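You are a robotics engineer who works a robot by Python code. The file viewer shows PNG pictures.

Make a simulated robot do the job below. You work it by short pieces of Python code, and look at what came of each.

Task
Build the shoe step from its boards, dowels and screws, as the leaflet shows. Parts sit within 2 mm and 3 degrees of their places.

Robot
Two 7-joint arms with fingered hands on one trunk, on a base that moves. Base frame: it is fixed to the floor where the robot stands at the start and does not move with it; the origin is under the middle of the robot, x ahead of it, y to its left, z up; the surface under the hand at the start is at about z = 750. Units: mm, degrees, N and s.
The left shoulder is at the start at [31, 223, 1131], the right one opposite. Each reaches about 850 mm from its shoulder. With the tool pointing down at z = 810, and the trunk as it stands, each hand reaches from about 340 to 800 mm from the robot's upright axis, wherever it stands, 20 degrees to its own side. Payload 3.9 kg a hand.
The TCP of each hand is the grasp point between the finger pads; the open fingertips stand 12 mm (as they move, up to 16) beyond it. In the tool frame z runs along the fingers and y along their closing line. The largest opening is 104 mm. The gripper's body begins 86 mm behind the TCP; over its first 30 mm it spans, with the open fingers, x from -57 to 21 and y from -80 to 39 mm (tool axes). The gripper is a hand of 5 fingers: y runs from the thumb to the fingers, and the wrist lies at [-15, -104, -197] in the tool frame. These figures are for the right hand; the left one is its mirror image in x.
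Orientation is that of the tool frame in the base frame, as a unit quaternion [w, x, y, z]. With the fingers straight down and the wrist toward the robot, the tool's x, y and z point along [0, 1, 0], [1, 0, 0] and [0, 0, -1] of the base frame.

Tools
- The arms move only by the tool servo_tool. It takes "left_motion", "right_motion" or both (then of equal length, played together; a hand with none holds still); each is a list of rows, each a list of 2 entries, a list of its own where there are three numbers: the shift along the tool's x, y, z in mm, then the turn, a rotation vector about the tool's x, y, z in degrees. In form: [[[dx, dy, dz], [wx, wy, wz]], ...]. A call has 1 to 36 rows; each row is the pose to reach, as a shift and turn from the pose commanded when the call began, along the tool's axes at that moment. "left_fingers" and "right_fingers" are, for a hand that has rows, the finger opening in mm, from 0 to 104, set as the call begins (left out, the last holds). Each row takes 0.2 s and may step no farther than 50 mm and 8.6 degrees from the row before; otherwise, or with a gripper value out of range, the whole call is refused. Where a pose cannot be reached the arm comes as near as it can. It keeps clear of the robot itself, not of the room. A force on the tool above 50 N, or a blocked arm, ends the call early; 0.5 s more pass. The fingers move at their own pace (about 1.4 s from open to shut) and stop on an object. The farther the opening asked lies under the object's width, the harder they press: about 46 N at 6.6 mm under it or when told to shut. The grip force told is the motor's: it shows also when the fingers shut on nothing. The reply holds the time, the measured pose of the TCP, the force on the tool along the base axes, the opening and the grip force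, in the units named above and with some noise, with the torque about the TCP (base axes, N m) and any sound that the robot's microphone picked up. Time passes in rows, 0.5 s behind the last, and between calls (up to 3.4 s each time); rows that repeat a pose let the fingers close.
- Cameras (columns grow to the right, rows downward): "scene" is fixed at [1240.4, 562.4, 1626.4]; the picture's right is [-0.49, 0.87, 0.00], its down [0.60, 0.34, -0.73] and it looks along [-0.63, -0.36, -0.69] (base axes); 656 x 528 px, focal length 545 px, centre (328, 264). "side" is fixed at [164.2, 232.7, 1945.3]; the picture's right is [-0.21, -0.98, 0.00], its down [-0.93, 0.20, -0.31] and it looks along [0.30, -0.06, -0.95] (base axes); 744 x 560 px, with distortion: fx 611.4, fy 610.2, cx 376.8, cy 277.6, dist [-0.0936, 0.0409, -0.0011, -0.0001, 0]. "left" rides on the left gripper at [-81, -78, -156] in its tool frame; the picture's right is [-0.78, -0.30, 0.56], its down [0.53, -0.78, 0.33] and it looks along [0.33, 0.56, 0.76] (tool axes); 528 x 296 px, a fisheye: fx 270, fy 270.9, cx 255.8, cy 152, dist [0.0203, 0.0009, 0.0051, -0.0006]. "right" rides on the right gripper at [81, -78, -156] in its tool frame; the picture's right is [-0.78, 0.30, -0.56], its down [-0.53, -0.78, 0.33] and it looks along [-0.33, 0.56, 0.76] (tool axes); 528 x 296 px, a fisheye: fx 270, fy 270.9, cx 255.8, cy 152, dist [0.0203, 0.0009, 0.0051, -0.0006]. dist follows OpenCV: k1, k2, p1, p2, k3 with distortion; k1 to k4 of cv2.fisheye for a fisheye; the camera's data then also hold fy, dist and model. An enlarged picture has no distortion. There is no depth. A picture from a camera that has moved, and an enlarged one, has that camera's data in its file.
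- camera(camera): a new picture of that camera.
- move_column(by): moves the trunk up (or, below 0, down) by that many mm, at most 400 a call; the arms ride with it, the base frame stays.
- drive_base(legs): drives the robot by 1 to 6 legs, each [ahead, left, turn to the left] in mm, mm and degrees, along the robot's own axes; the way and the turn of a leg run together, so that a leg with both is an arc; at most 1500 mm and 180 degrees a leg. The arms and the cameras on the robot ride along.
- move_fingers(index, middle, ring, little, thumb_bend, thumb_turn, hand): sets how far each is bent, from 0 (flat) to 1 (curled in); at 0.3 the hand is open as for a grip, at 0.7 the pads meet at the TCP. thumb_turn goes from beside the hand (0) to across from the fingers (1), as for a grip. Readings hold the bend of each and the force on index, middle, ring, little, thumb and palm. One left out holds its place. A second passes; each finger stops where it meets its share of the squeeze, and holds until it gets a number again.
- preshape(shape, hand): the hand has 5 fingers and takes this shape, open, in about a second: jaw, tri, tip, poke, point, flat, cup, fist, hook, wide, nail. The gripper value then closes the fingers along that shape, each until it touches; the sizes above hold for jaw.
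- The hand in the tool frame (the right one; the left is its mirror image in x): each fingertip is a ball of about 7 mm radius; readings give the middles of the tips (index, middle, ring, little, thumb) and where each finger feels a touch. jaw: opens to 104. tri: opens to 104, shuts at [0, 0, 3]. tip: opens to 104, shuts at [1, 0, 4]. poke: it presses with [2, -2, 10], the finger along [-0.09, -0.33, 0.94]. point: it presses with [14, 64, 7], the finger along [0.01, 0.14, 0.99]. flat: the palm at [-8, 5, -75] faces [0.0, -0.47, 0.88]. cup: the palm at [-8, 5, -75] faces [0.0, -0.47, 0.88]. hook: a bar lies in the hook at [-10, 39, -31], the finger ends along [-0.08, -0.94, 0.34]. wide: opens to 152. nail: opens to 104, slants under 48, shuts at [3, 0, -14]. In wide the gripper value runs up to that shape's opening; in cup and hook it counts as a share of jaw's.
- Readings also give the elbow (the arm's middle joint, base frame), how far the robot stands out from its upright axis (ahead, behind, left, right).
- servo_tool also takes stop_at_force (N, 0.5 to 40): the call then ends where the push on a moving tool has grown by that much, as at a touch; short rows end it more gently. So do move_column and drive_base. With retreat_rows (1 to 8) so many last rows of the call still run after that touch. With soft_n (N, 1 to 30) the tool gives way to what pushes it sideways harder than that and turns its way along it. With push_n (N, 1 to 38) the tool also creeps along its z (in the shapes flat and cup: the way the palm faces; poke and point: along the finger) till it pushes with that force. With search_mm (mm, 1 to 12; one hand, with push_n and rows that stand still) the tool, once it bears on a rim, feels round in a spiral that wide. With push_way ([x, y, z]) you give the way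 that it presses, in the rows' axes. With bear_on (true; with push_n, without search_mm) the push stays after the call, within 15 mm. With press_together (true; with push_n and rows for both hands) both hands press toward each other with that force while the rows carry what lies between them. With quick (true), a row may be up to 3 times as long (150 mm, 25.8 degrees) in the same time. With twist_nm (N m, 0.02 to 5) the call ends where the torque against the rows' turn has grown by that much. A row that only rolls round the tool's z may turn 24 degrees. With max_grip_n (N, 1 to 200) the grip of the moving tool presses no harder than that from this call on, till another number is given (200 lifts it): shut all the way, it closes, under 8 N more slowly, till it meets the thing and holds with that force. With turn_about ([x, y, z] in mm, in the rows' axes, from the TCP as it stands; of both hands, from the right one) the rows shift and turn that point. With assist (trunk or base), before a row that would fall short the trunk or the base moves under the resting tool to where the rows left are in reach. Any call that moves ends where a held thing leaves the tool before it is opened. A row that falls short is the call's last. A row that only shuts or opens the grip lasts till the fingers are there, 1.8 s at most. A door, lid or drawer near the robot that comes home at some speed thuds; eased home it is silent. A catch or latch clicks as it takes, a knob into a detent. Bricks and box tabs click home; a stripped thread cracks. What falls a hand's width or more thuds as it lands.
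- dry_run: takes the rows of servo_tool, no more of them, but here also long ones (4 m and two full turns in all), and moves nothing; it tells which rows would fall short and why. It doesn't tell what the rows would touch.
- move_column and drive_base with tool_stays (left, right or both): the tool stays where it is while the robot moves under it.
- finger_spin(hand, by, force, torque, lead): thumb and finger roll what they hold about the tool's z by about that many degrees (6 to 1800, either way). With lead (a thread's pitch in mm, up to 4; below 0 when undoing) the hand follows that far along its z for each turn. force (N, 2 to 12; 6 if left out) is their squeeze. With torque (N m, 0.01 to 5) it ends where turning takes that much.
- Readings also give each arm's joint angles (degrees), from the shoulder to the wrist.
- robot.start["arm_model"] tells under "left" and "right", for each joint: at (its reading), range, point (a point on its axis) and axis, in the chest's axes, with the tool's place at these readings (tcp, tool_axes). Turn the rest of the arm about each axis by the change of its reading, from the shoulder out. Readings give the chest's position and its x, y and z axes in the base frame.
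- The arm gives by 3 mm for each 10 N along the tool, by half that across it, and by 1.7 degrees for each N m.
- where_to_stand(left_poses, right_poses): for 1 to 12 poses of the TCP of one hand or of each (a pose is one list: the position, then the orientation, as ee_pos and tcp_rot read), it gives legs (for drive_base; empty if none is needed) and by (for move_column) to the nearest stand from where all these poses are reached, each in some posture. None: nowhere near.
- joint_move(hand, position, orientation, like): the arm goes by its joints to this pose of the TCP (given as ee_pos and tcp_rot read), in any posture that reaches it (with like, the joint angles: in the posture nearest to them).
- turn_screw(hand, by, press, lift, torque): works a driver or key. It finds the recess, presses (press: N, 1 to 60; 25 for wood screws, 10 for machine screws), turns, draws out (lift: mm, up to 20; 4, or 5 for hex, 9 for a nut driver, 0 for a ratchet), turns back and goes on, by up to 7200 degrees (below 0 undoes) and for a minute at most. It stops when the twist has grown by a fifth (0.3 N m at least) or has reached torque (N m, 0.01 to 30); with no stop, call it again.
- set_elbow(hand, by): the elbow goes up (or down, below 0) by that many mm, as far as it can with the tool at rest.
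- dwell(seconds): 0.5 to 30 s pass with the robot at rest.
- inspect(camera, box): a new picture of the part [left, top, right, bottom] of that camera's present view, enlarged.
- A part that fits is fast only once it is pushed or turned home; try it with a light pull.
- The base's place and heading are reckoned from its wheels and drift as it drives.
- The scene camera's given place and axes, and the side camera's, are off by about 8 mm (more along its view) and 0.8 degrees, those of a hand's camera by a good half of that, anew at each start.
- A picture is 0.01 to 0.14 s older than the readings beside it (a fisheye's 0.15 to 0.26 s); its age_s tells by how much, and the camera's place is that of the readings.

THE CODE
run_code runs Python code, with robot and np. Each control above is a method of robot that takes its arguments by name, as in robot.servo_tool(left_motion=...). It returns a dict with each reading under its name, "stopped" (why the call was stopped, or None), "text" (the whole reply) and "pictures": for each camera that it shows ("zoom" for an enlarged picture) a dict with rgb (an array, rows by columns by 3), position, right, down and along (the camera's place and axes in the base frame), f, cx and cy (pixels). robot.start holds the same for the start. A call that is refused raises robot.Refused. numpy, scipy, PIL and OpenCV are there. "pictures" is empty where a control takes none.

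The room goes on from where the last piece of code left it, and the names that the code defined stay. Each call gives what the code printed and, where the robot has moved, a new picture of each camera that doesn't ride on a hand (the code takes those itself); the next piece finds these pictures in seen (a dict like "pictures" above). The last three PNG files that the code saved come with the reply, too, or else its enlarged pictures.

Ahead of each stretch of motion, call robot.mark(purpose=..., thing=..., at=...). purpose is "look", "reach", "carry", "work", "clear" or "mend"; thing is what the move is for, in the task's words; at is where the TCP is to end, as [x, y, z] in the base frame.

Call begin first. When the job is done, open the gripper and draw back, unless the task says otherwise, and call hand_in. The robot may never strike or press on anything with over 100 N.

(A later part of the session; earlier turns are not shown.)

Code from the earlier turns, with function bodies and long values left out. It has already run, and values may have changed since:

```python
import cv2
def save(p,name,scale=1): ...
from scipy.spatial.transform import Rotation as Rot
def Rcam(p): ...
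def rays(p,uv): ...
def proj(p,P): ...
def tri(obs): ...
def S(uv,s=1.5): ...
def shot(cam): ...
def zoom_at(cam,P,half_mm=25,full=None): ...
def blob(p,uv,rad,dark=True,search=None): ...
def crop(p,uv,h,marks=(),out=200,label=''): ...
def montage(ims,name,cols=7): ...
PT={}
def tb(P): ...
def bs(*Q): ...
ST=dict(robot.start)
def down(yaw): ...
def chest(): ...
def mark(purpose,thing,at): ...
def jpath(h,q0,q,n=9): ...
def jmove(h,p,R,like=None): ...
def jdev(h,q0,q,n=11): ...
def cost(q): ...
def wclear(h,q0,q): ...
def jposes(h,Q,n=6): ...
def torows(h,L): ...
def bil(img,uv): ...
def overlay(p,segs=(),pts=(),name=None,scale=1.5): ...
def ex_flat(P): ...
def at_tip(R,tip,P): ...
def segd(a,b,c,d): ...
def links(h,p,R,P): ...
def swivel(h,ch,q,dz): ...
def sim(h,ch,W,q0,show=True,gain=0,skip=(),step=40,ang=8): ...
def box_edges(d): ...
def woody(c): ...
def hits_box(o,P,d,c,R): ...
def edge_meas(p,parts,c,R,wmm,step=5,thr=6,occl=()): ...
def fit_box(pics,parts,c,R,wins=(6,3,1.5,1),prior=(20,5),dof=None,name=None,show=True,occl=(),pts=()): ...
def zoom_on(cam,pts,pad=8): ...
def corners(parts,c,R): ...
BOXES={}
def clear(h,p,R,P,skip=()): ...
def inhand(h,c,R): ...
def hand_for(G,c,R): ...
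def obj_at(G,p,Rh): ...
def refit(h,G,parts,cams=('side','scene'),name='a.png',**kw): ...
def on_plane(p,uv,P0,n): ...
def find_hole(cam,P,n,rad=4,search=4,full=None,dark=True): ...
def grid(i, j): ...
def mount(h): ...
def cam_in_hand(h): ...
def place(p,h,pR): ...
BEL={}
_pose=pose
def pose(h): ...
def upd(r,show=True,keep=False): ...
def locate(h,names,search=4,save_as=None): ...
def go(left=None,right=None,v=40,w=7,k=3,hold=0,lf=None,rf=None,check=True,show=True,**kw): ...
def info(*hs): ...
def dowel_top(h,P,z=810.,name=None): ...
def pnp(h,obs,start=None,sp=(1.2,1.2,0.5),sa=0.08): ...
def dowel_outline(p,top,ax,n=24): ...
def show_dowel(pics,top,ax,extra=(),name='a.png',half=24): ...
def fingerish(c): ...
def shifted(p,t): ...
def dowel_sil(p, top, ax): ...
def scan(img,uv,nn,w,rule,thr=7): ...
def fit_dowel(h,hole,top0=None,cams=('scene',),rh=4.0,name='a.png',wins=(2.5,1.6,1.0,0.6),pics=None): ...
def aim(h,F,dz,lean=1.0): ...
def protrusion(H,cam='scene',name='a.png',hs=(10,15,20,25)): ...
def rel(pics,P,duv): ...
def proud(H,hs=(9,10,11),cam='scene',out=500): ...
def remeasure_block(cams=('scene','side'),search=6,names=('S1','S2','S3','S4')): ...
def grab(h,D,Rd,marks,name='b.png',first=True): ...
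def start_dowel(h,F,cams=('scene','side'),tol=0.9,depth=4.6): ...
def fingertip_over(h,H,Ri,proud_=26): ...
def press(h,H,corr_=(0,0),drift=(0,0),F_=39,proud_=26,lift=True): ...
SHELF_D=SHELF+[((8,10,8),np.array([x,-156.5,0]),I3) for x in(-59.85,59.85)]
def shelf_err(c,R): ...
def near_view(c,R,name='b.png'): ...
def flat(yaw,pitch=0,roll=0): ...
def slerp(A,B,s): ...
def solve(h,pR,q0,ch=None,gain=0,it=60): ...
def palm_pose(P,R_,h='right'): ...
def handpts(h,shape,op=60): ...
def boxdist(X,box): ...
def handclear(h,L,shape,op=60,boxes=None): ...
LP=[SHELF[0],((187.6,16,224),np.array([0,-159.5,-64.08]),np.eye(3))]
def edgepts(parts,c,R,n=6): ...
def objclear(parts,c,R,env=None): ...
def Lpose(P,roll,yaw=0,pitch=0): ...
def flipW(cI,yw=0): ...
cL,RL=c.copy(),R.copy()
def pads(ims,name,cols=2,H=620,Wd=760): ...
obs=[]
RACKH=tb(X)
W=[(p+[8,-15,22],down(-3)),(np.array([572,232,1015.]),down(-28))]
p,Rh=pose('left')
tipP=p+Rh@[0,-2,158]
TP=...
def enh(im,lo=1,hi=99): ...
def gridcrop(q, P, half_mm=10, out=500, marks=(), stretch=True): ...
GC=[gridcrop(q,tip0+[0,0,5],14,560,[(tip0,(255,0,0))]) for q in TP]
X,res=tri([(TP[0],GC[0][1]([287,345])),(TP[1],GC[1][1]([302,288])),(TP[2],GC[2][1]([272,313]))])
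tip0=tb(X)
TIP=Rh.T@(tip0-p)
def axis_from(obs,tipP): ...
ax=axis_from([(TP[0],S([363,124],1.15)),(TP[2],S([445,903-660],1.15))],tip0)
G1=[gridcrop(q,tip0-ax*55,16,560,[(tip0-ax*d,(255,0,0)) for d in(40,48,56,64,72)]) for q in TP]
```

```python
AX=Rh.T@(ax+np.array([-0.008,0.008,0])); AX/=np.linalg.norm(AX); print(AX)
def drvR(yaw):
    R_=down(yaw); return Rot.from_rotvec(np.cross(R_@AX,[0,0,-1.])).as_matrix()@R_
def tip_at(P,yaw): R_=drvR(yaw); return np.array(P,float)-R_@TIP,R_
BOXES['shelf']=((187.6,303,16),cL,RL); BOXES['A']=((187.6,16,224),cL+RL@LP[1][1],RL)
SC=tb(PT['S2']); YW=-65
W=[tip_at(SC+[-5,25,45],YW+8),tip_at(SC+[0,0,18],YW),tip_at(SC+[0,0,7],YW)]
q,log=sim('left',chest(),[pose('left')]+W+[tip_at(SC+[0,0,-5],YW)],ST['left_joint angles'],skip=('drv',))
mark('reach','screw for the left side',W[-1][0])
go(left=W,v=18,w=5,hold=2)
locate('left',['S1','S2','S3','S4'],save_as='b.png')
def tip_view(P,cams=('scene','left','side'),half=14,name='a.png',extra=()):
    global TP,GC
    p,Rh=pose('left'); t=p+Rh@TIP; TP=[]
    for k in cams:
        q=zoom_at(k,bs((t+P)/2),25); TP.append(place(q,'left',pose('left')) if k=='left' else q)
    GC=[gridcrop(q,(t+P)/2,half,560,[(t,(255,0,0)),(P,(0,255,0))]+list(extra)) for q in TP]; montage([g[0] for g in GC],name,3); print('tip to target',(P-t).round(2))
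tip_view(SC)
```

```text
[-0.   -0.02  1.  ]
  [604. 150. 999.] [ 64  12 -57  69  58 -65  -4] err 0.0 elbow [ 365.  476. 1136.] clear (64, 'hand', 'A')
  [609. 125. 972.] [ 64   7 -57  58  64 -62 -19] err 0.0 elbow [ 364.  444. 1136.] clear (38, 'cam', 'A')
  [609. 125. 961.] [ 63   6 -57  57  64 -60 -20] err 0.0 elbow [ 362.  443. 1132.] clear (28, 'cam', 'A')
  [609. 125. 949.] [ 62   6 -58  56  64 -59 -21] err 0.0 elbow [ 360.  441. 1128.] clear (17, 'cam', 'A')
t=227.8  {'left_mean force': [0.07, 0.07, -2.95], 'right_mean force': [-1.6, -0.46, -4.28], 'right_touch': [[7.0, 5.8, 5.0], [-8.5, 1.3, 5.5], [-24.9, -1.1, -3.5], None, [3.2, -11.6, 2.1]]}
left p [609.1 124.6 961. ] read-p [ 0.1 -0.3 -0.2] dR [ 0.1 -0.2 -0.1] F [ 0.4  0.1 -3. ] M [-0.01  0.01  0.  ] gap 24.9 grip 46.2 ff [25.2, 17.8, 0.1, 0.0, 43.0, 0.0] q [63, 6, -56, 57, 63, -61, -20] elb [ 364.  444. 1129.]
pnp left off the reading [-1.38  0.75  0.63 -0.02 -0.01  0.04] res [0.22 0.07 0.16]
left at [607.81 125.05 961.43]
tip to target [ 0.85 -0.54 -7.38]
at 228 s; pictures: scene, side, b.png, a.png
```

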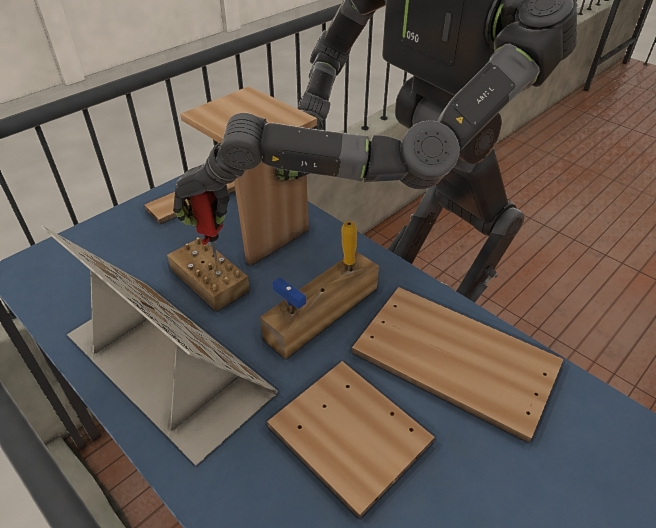

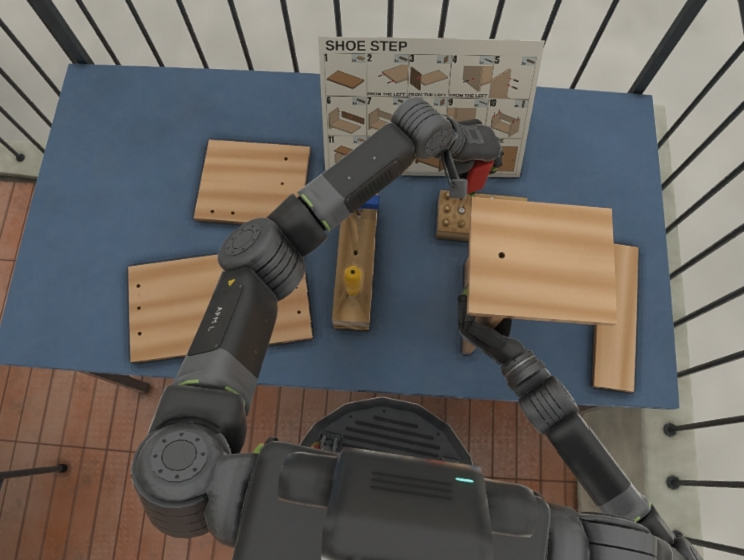

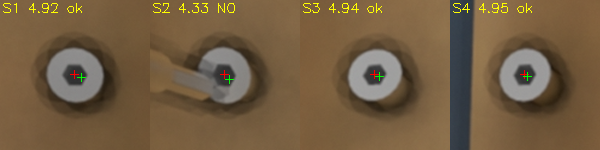

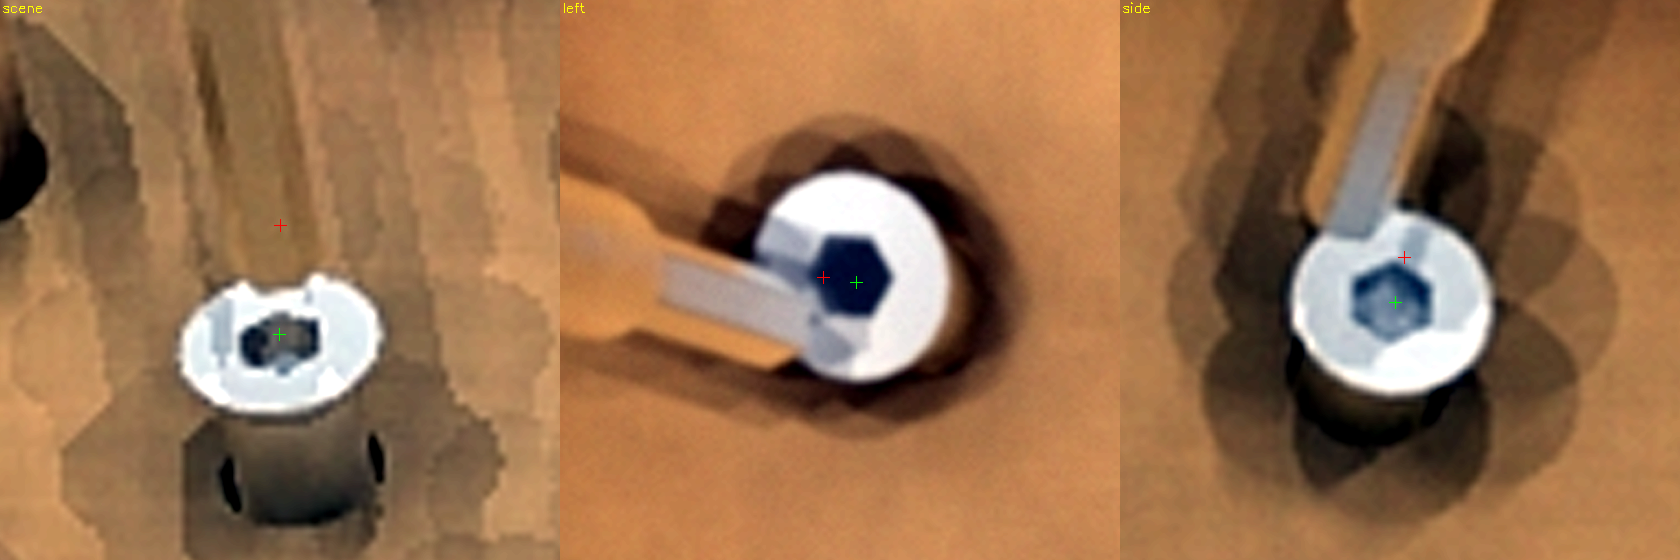

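```python
X,res=tri([(TP[0],GC[0][1]([277,268])),(TP[1],GC[1][1]([222,327])),(TP[2],GC[2][1]([232,200]))]); t1=tb(X); print(t1,res)
X,res=tri([(TP[0],GC[0][1]([280,342])),(TP[1],GC[1][1]([293,277])),(TP[2],GC[2][1]([271,301]))]); s1=tb(X); print(s1,res,'tip to screw',s1-t1)
p,Rh=pose('left'); print(Rh.T@(t1-p),TIP, ST['left_fingertips'],ST['left_touch'])
```

```text
[608.76 126.66 813.36] [0.17, 0.35, 0.39]
[607.51 123.48 805.14] [0.14, 0.27, 0.16] tip to screw [-1.25 -3.17 -8.21]
[  0.91  -4.44 148.01] [ -2.27  -3.02 148.49] [[-5.4, 22.7, 4.3], [11.2, 23.4, 4.0], [27.2, 14.4, 0.8], [43.5, 15.5, -12.7], [-0.1, -26.4, 3.3]] [[-5.5, 19.7, 4.3], [10.4, 20.1, 3.7], None, None, [0.0, -22.7, 3.0]]
at 228 s; pictures: none, as the robot has not moved
```

```python
TIP=Rh.T@(t1-p); SC=s1
go(left=[(p+(s1-t1)*[1,1,0]+[0,0,-2.5],Rh)],v=2,k=1,hold=2)
locate('left',['S1','S3','S4']); tip_view(SC)
```

```text
t=229.3  {'left_mean force': [-0.16, 0.11, -3.17], 'right_mean force': [-1.05, -0.38, -3.05], 'right_touch': [[6.6, 5.6, 4.8], [-7.2, 2.2, 4.3], [-24.8, -3.4, -3.0], None, [3.6, -11.1, 2.4]]}
left p [606.6 121.9 958.9] read-p [0.5 0.1 1.7] dR [ 0.  0. -0.] F [-0.4 -0.1 -3.4] M [ 0.   -0.01  0.01] gap 24.9 grip 45.6 ff [25.2, 17.8, 0.0, 0.1, 43.0, 0.0] q [62, 6, -56, 57, 62, -61, -19] elb [ 362.  441. 1128.]
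pnp left off the reading [-0.91  0.99  0.04  0.    0.01  0.07] res [0.13 0.06 0.09]
left at [606.12 123.02 960.64]
tip to target [ 0.48 -1.2  -7.42]
at 229 s; pictures: scene, side, a.png
```

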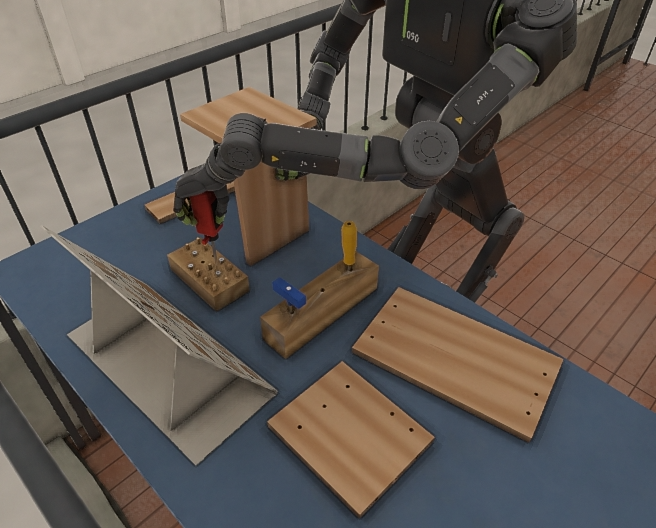

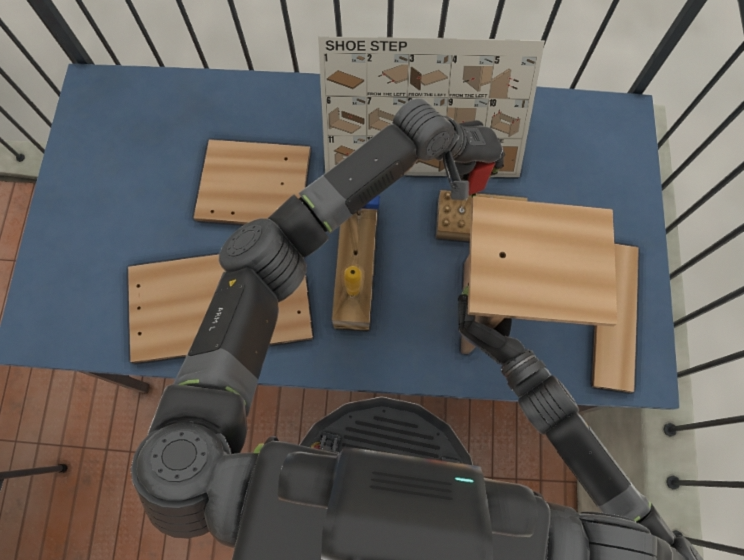

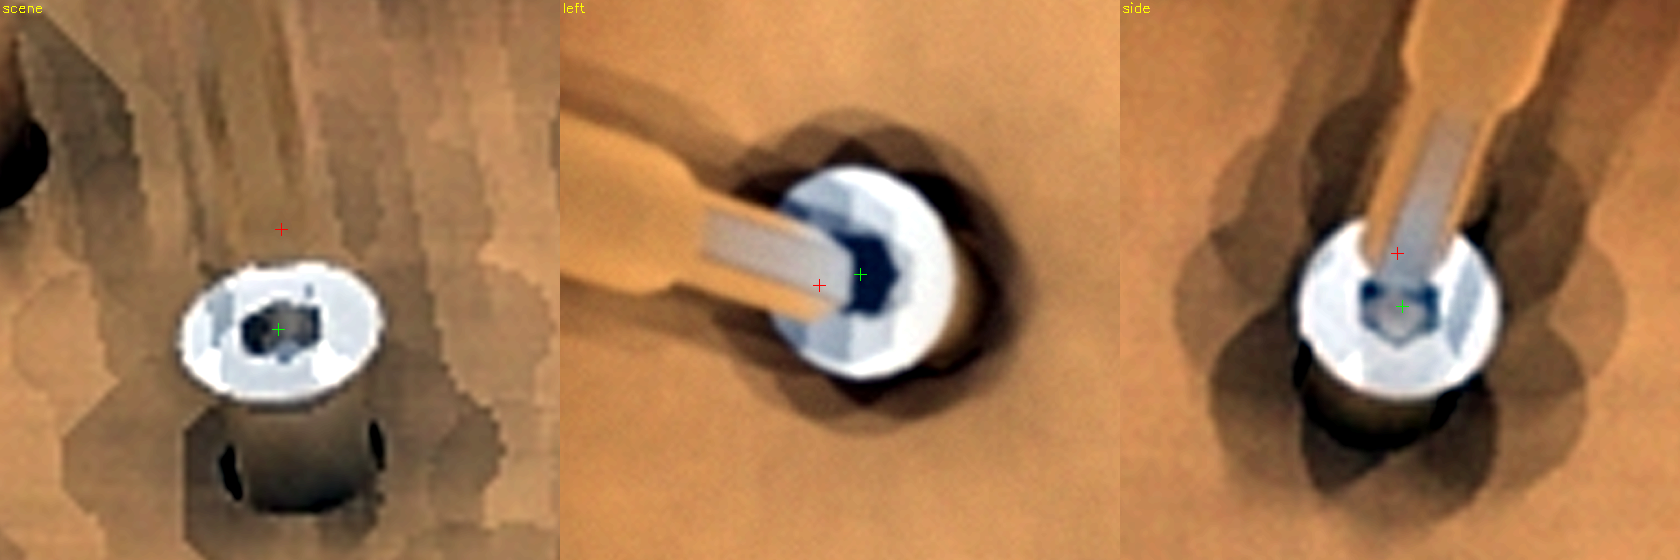

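```python
c,R=fit_box([zoom_on(k,corners(LP,cL,RL)) for k in('side','scene')],LP,cL,RL,wins=(6,3,1.5,1),name='a.png'); print(cL,RL.T.round(4)); info('right'); print(ST['right_fingertips'],chest())
```

```text
fit c [417.78  98.05 902.18] axes [[0.9999, -0.0155, 0.0008], [0.0012, 0.0312, -0.9995], [0.0155, 0.9994, 0.0312]] n/med [(335, 0.05), (330, 0.17)]
[416.52  98.18 901.88] [[ 1.   -0.01  0.  ]
 [ 0.    0.01 -1.  ]
 [ 0.01  1.    0.01]]
right p [402.9  99.2 957.4] read-p [ 0.5 -0.6  1.7] dR [-1.7 -0.3  0.3] F [-0.4 -0.5 -2.8] M [ 0.11  0.02 -0.04] gap 1.4 grip 46.1 ff [26.8, 14.9, 5.8, 0.1, 48.7, 0.8] q [-7, 40, -36, 122, 4, -8, -80] elb [ -43. -174. 1008.]
[[6.8, 9.7, 5.0], [-8.4, 6.0, 3.7], [-25.7, 2.2, -3.4], [-42.7, 0.7, -13.2], [5.0, -14.8, 2.1]] (array([  -3.94,  247.3 , 1270.2 ]), array([[ 0.99,  0.14,  0.  ],
       [-0.14,  0.99, -0.  ],
       [-0.  ,  0.  ,  1.  ]]))
at 229 s; pictures: a.png
```

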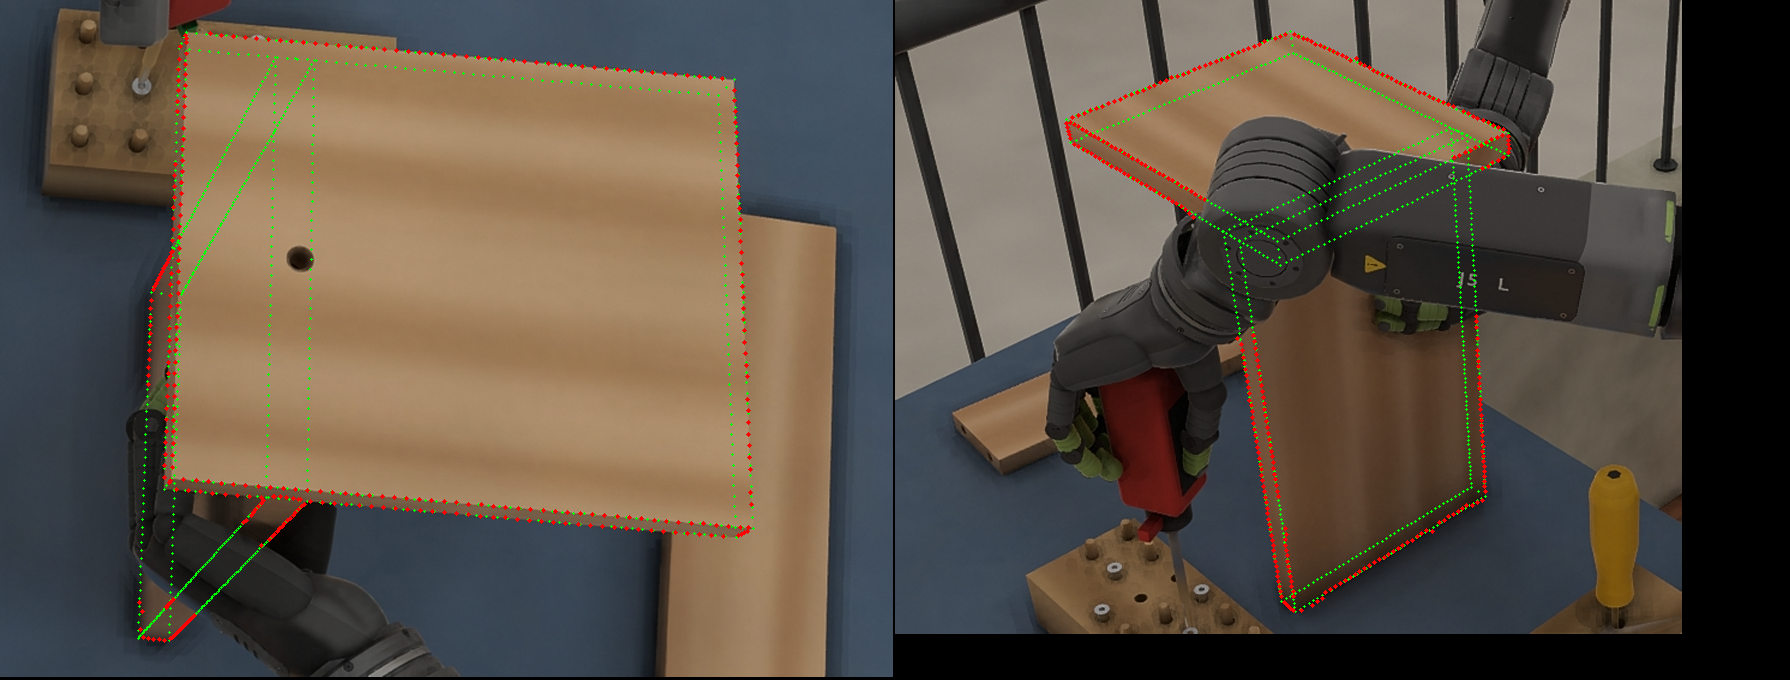

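```python
cL,RL=c.copy(),R.copy(); bel=dict(BEL); pm0=_pose('left')
mark('work','screw, taken up on the bit',pose('left')[0]+[0,0,10])
r=robot.turn_screw(hand='left',by=360,press=6,lift=20); upd(r); BEL['right']=bel['right']
print([t for t in r['text'].split('\n') if not any(t.startswith(k) for k in('left_','right_','chest','trunk','robot x','stands'))]); info()
print(ST['left_fingertips'],ST.get('left_touch'))
p,Rh=pose('left'); t=p+Rh@TIP; print(t)
pads([zoom_at(k,bs(t+[0,0,-10]),35)['rgb'] for k in('scene','left','side')],'a.png')
```

```text
t=306.7  {'left_mean force': [0.19, 0.12, -3.13], 'right_mean force': [-0.81, -0.36, -2.98], 'right_touch': [[8.0, 6.7, 5.1], [-6.7, -5.8, 3.8], None, None, [18.0, -5.7, -1.0]], 'heard': 'thud', 'turned': 0.0}
['time_s: 306.7', 'heard: thud', 'turned: 0.0']
left p [603.7 127.4 969.8] read-p [0. 0. 0.] dR [0. 0. 0.] F [ 0.4 -0.3 -2.5] M [ 0.02 -0.    0.01] gap 24.3 grip 46.2 ff [26.8, 15.8, 0.1, 0.0, 42.6, 0.1] q [55, -1, -53, 71, 10, -82, 54] elb [ 332.  403. 1090.]
right p [402.9  99.2 957.4] read-p [ 0.3 -0.9  1.2] dR [-1.4 -0.2  0.2] F [-0.3  0.6 -3.7] M [ 0.03 -0.07  0.02] gap 0.4 grip 45.8 ff [36.5, 9.4, 0.0, 0.1, 55.1, 8.7] q [-7, 40, -36, 122, 5, -7, -79] elb [ -43. -174. 1008.]
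[[-7.8, 24.5, 5.7], [10.2, 24.0, 4.2], [27.2, 14.4, 0.8], [43.5, 15.5, -12.7], [-0.9, -25.9, 3.0]] [[-7.4, 19.4, 3.9], [9.8, 20.0, 5.1], None, None, [-0.9, -22.4, 2.3]]
[607.21 126.1  821.76]
at 308 s; pictures: scene, side, a.png
```

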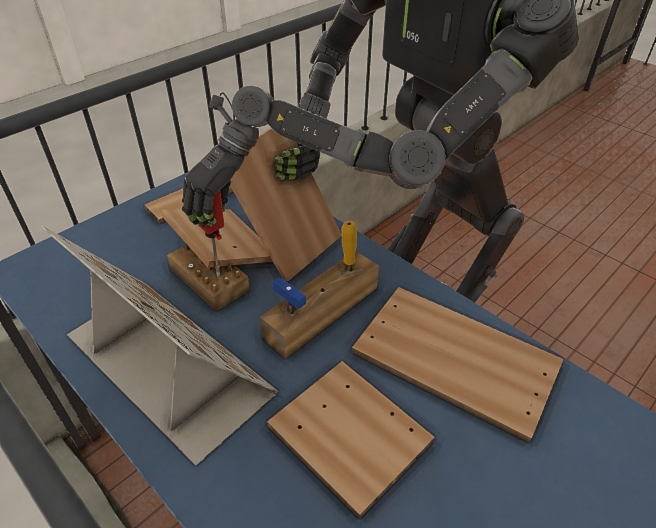

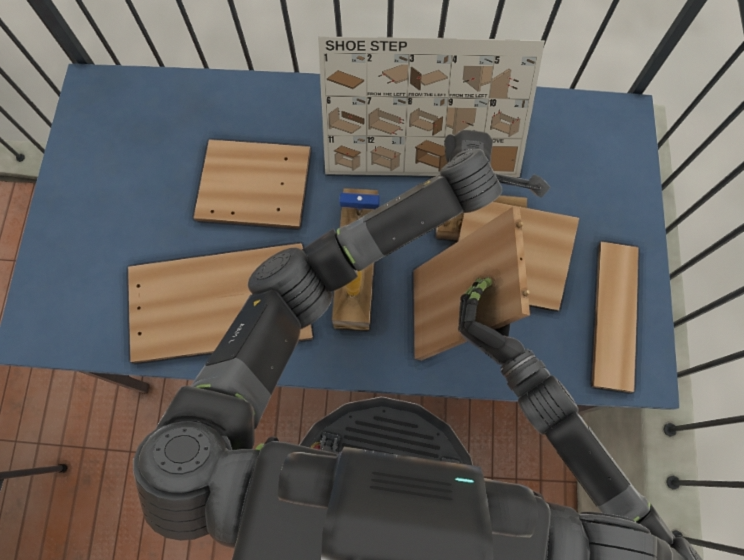

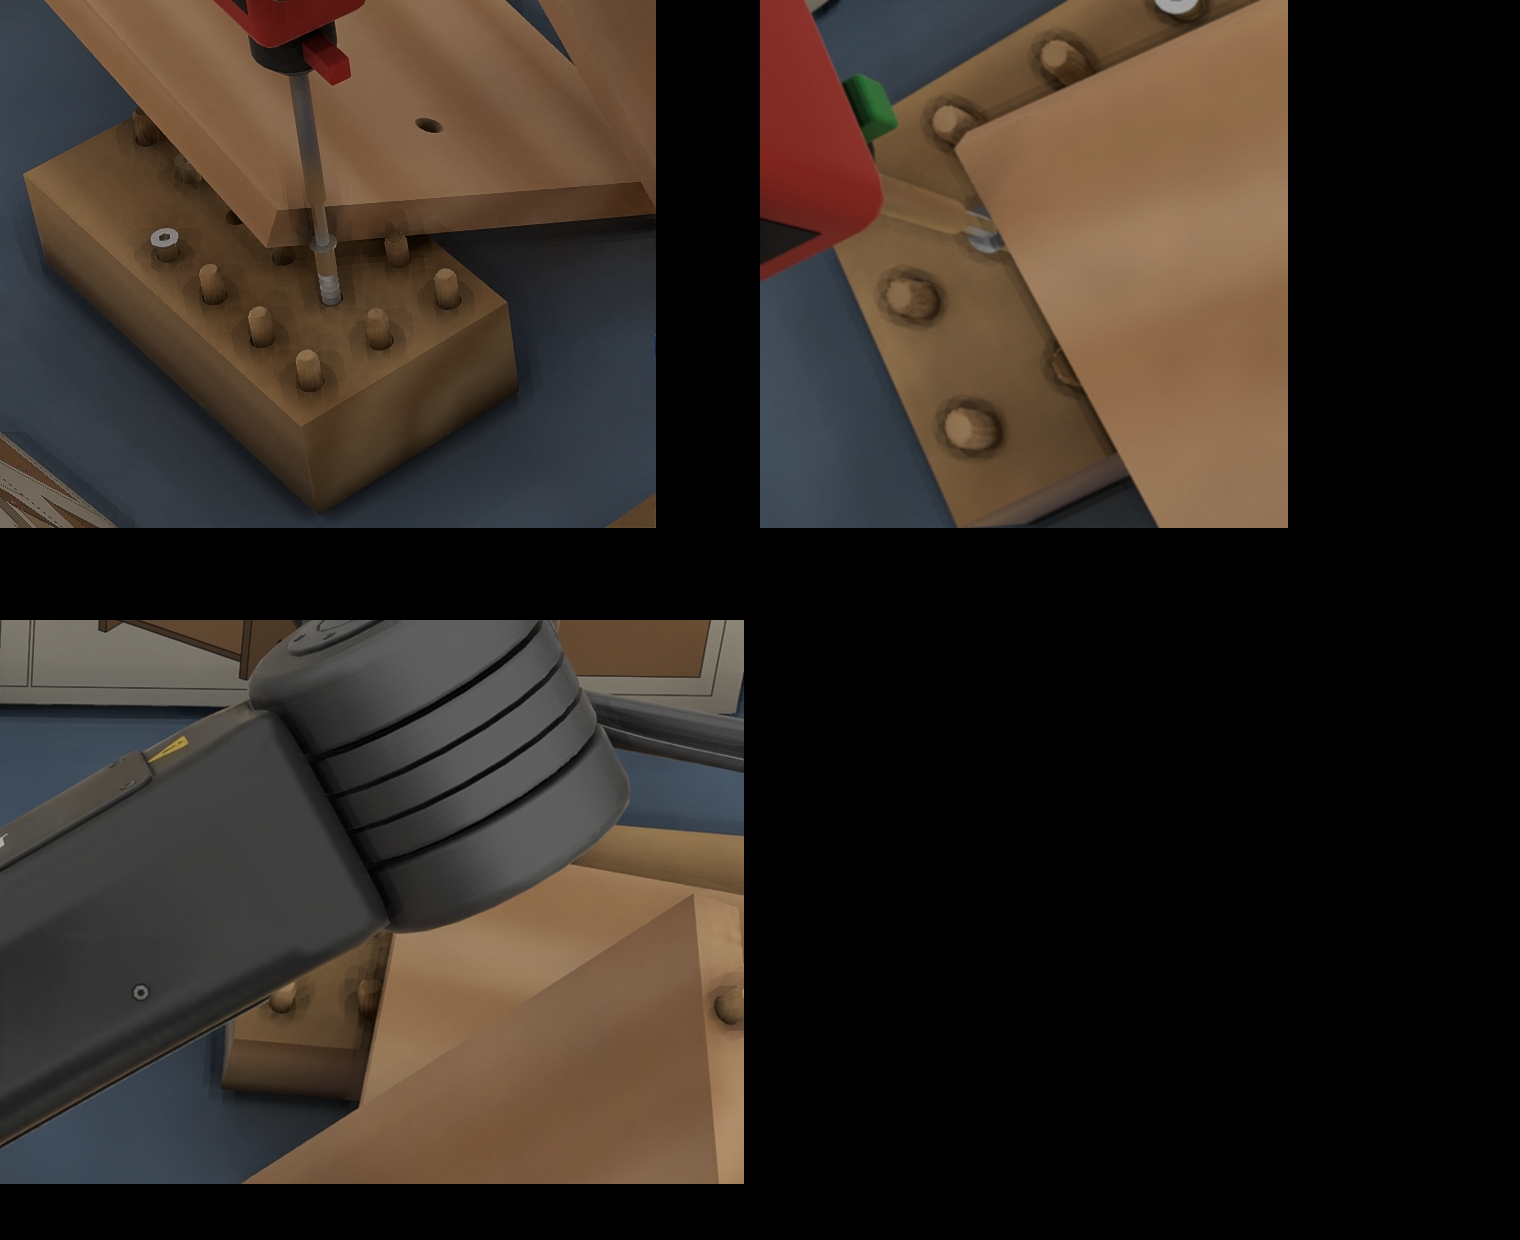

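```python
print(r['text'])
p,Rh=pose('left'); print('yaw',np.degrees(np.arctan2(Rh[1,1],Rh[0,1])),Rh[:,2])
q=zoom_on('scene',[[250,-280,750],[700,-280,750],[700,260,750],[250,260,750],[420,60,1080]]); save(q,'a.png',1.8)
q=zoom_on('side',[[250,-280,750],[700,-280,750],[700,260,750],[250,260,750],[420,60,1080]]); save(q,'b.png',1.6)
im=np.concatenate([shot('left')['rgb'],shot('right')['rgb']],0); save(im,'c.png',2)
```

```text
time_s: 306.7
left_ee_pos: [613.4, -47.2, 969.8]
left_tcp_rot: [0.026, 0.823, 0.567, 0.01]
left_wrist_force: [0.3, -0.4, -2.5]
left_mean force: [0.19, 0.12, -3.13]
left_moment: [0.02, -0.01, 0.01]
left_finger_gap: 24.3
left_grasp_force: 46.2
left_shape: jaw
left_bend: [0.57, 0.57, 0.65, 0.65, 0.55, 1.0]
left_finger forces: [26.8, 15.8, 0.1, 0.0, 42.6, 0.1]
left_fingertips: [[-7.8, 24.5, 5.7], [10.2, 24.0, 4.2], [27.2, 14.4, 0.8], [43.5, 15.5, -12.7], [-0.9, -25.9, 3.0]]
left_touch: [[-7.4, 19.4, 3.9], [9.8, 20.0, 5.1], -, -, [-0.9, -22.4, 2.3]]
left_joint angles: [54.7, -0.9, -53.2, 70.9, 10.3, -81.7, 53.5]
left_elbow: [428.1, 292.7, 1090.5]
right_ee_pos: [412.6, -20.1, 958.6]
right_tcp_rot: [0.69, 0.025, 0.7, -0.183]
right_wrist_force: [-0.1, 0.6, -3.7]
right_mean force: [-0.81, -0.36, -2.98]
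right_moment: [0.01, -0.08, 0.02]
right_finger_gap: 0.4
right_grasp_force: 45.8
right_shape: jaw
right_bend: [0.67, 0.73, 0.74, 0.72, 0.66, 0.9]
right_finger forces: [36.5, 9.4, 0.0, 0.1, 55.1, 8.7]
right_fingertips: [[6.3, 10.4, 5.5], [-11.2, -3.1, 0.7], [-25.8, -5.8, -3.3], [-42.7, 0.7, -13.2], [19.8, -9.3, -0.9]]
right_touch: [[8.0, 6.7, 5.1], [-6.7, -5.8, 3.8], -, -, [18.0, -5.7, -1.0]]
right_joint angles: [-7.3, 39.8, -35.6, 121.9, 4.6, -7.3, -79.4]
right_elbow: [-91.0, -159.5, 1007.6]
trunk travel left (down, up): [-384.0, 8.0]
robot x, y, heading: [89.8, 222.7, -23.8]
stands out: [649.0, 307.0, 287.0, 502.0]
chest position: [62.0, 234.9, 1270.2]
chest axes: [[0.914, -0.4056, -0.0013], [0.4056, 0.914, 0.0007], [0.0009, -0.0012, 1.0]]
heard: thud
turned: 0.0
yaw -4.915731654001262 [ 0.05 -0.02 -1.  ]
at 308 s; pictures: a.png, b.png, c.png
```

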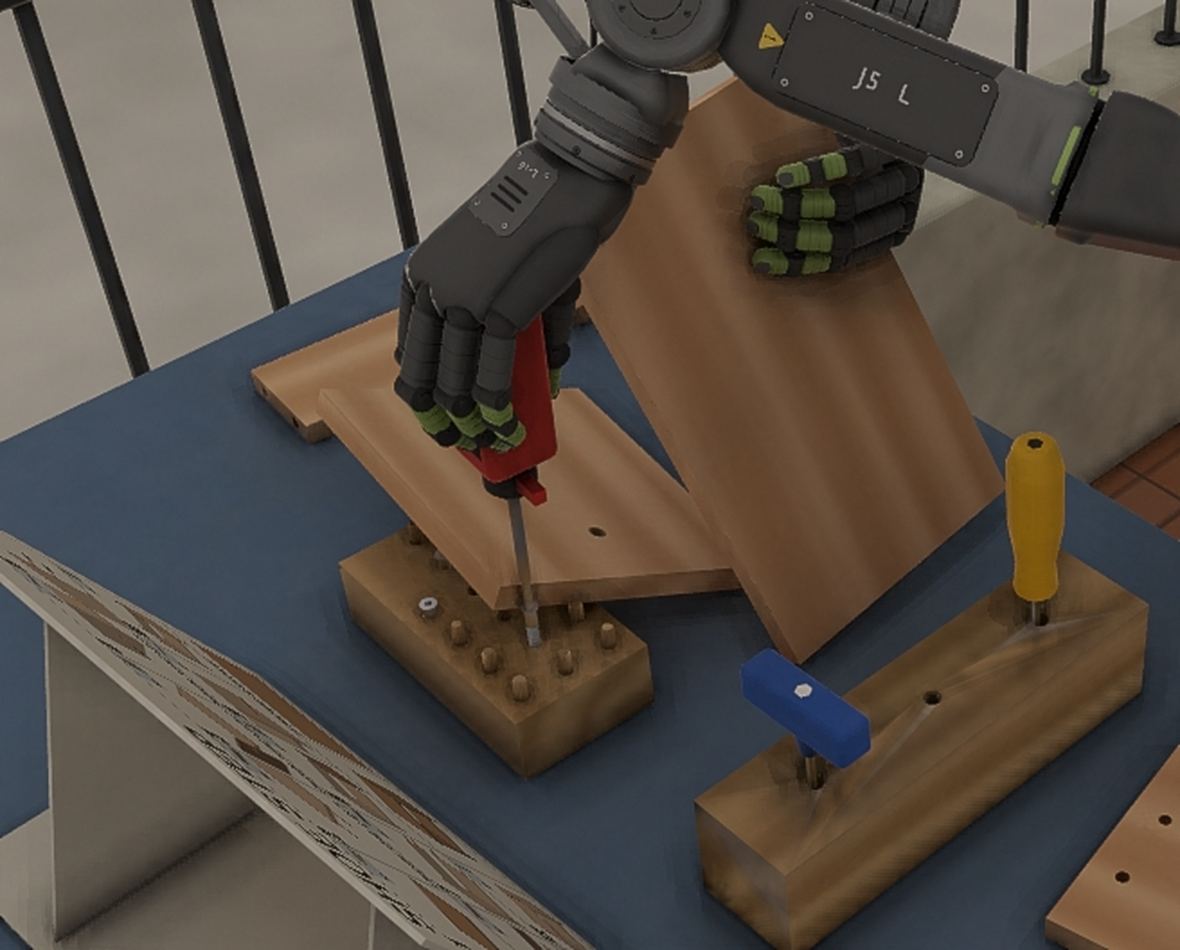

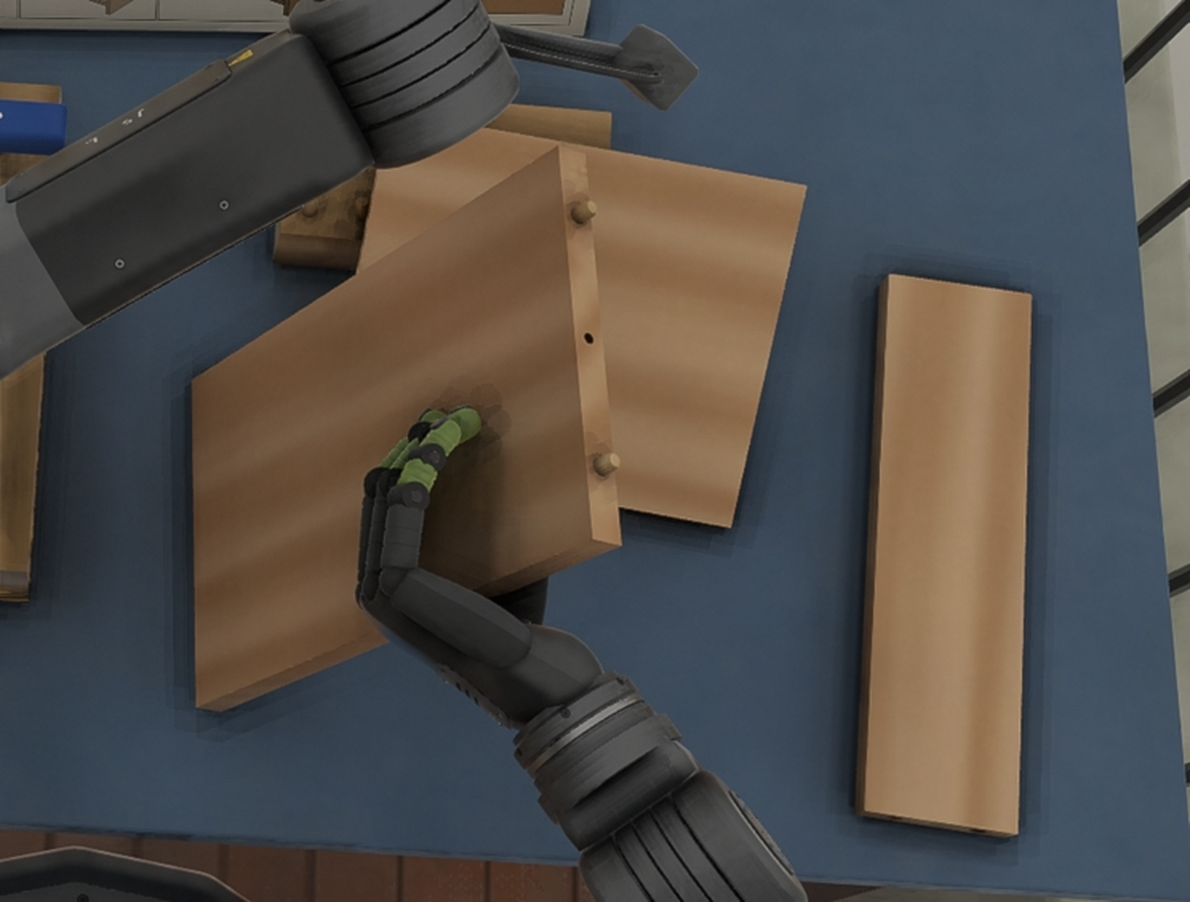

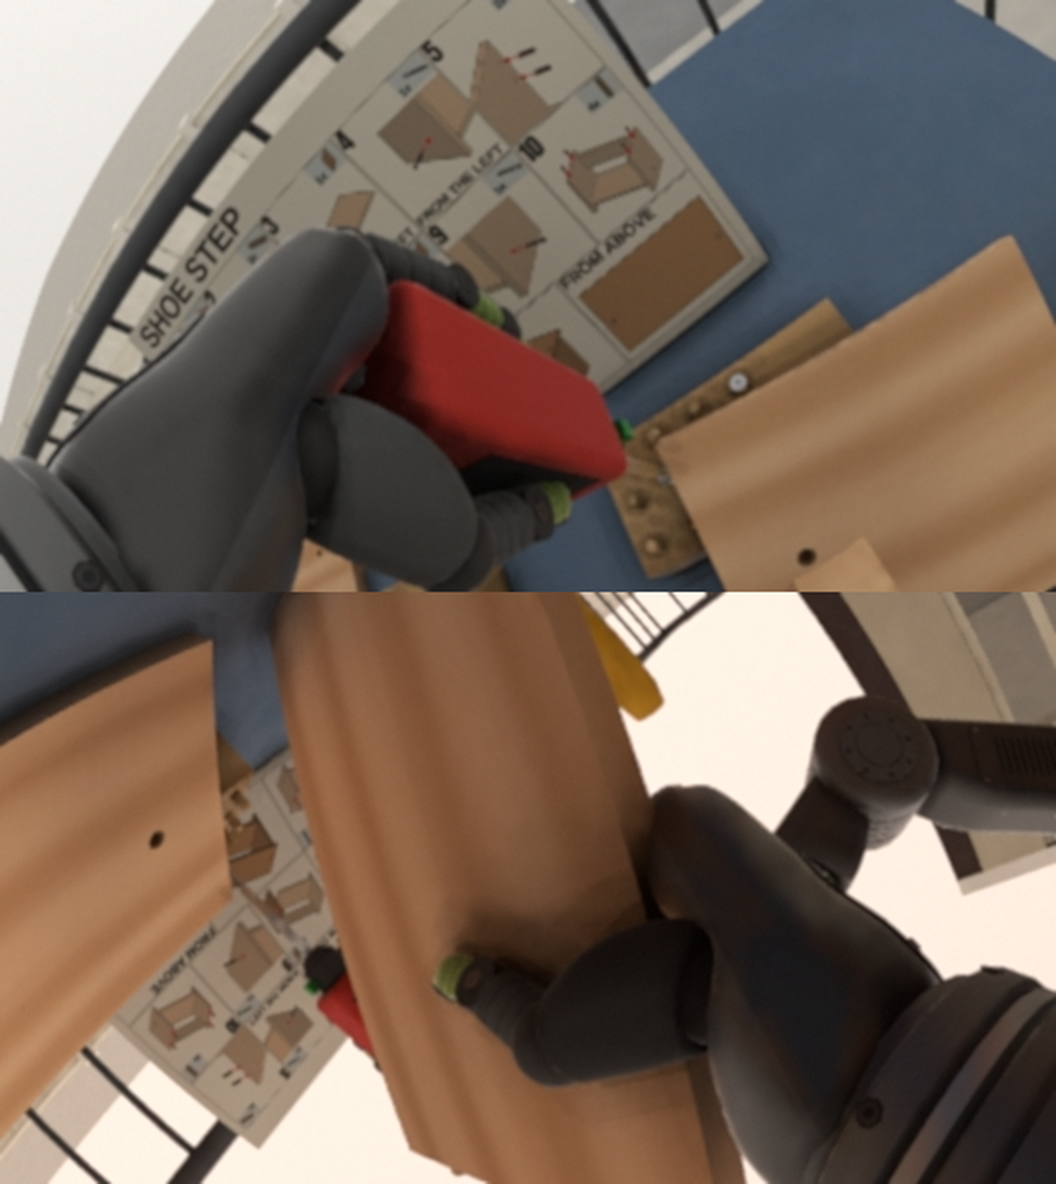

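```python
MISHAP=['side A came off the shelf during the first screw pick-up and fell onto the block']
ps=shot('scene'); pd_=shot('side')
qa=zoom_on('scene',[[250,-280,750],[700,-280,750],[700,260,750],[250,260,750],[420,60,1080]]); qb=zoom_on('side',[[250,-280,750],[700,-280,750],[700,260,750],[250,260,750],[420,60,1080]])
T3=lambda a_,b_:(lambda X,res:(tb(X).round(1),res))(*tri([(qa,S(a_,1.8)),(qb,S(b_,1.6))]))
A1=T3([321,390],[806,185]); A2=T3([578,390],[732,526]); print(A1,A2)
S1_=T3([793,668],[192,380]); S2_=T3([1008,490],[196,709]); print(S1_,S2_)
# side A: model axes as on the shelf (x back, y inward, z toward the bottom edge)
x=(A1[0]-A2[0]); x/=np.linalg.norm(x); zz=np.cross([0,0,1.],x); zz/=np.linalg.norm(zz); y=np.cross(zz,x); RA=np.array([x,y,zz]).T; cA=(A1[0]+A2[0])/2+8*y+112*zz
SIDE=[((187.6,16,224),np.zeros(3),np.eye(3))]
pics=[zoom_on(k,corners(SIDE,cA,RA),pad=14) for k in('side','scene','left','right')]
cA,RA=fit_box(pics[:3],SIDE,cA,RA,wins=(10,6,3,1.5,1),name='a.png')
print(np.array([cA+RA@[a_,8,b_] for a_ in(-93.8,93.8) for b_ in(-112,112)]).round(1))
x=(S1_[0]-S2_[0]); x/=np.linalg.norm(x); p,Rh=pose('right'); y=(S1_[0]+S2_[0])/2-p; y-=x*(x@y); y/=np.linalg.norm(y); RS=np.array([x,y,np.cross(x,y)]).T; cS=(S1_[0]+S2_[0])/2-151.5*y-8*RS[:,2]
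cS,RS,GS=refit('right',inhand('right',cS,RS),SHELF_D,name='b.png',wins=(16,10,6,3,1.5,1))
print(np.array([cS+RS@[a_,151.5,-8] for a_ in(-93.8,93.8)]).round(1),'TCP in shelf',RS.T@(p-cS))
```

```text
(array([ 590. , -103.8,  843.1]), [0.01, 0.01]) (array([421.8, -82.5, 763.4]), [0.48, 0.48])
(array([491. , 211.5, 754.5]), [1.86, 1.86]) (array([302. , 203.5, 773.8]), [0.11, 0.11])
fit c [523.79  17.7  797.52] axes [[0.8998, -0.1177, 0.4202], [0.4163, -0.0578, -0.9074], [0.131, 0.9914, -0.003]] n/med [(76, 0.31), (208, 0.07), (122, 0.16)]
[[ 428.   -82.8  751.2]
 [ 457.4  139.3  750.5]
 [ 596.8 -104.8  830. ]
 [ 626.2  117.2  829.3]]
fit c [412.32 127.97 894.39] axes [[0.9938, 0.0508, -0.0988], [-0.1111, 0.4862, -0.8668], [0.004, 0.8724, 0.4888]] n/med [(302, 0.06), (167, 0.08)]
in hand [56.1 40.9  7.9] moved [-3.   0.6 -0.6] turned [-0.46 -0.25  0.03]
[[302.2 189.9 768.4]
 [488.7 199.4 749.9]] TCP in shelf [-17.08 -67.5    5.67]
at 308 s; pictures: a.png, b.png
```

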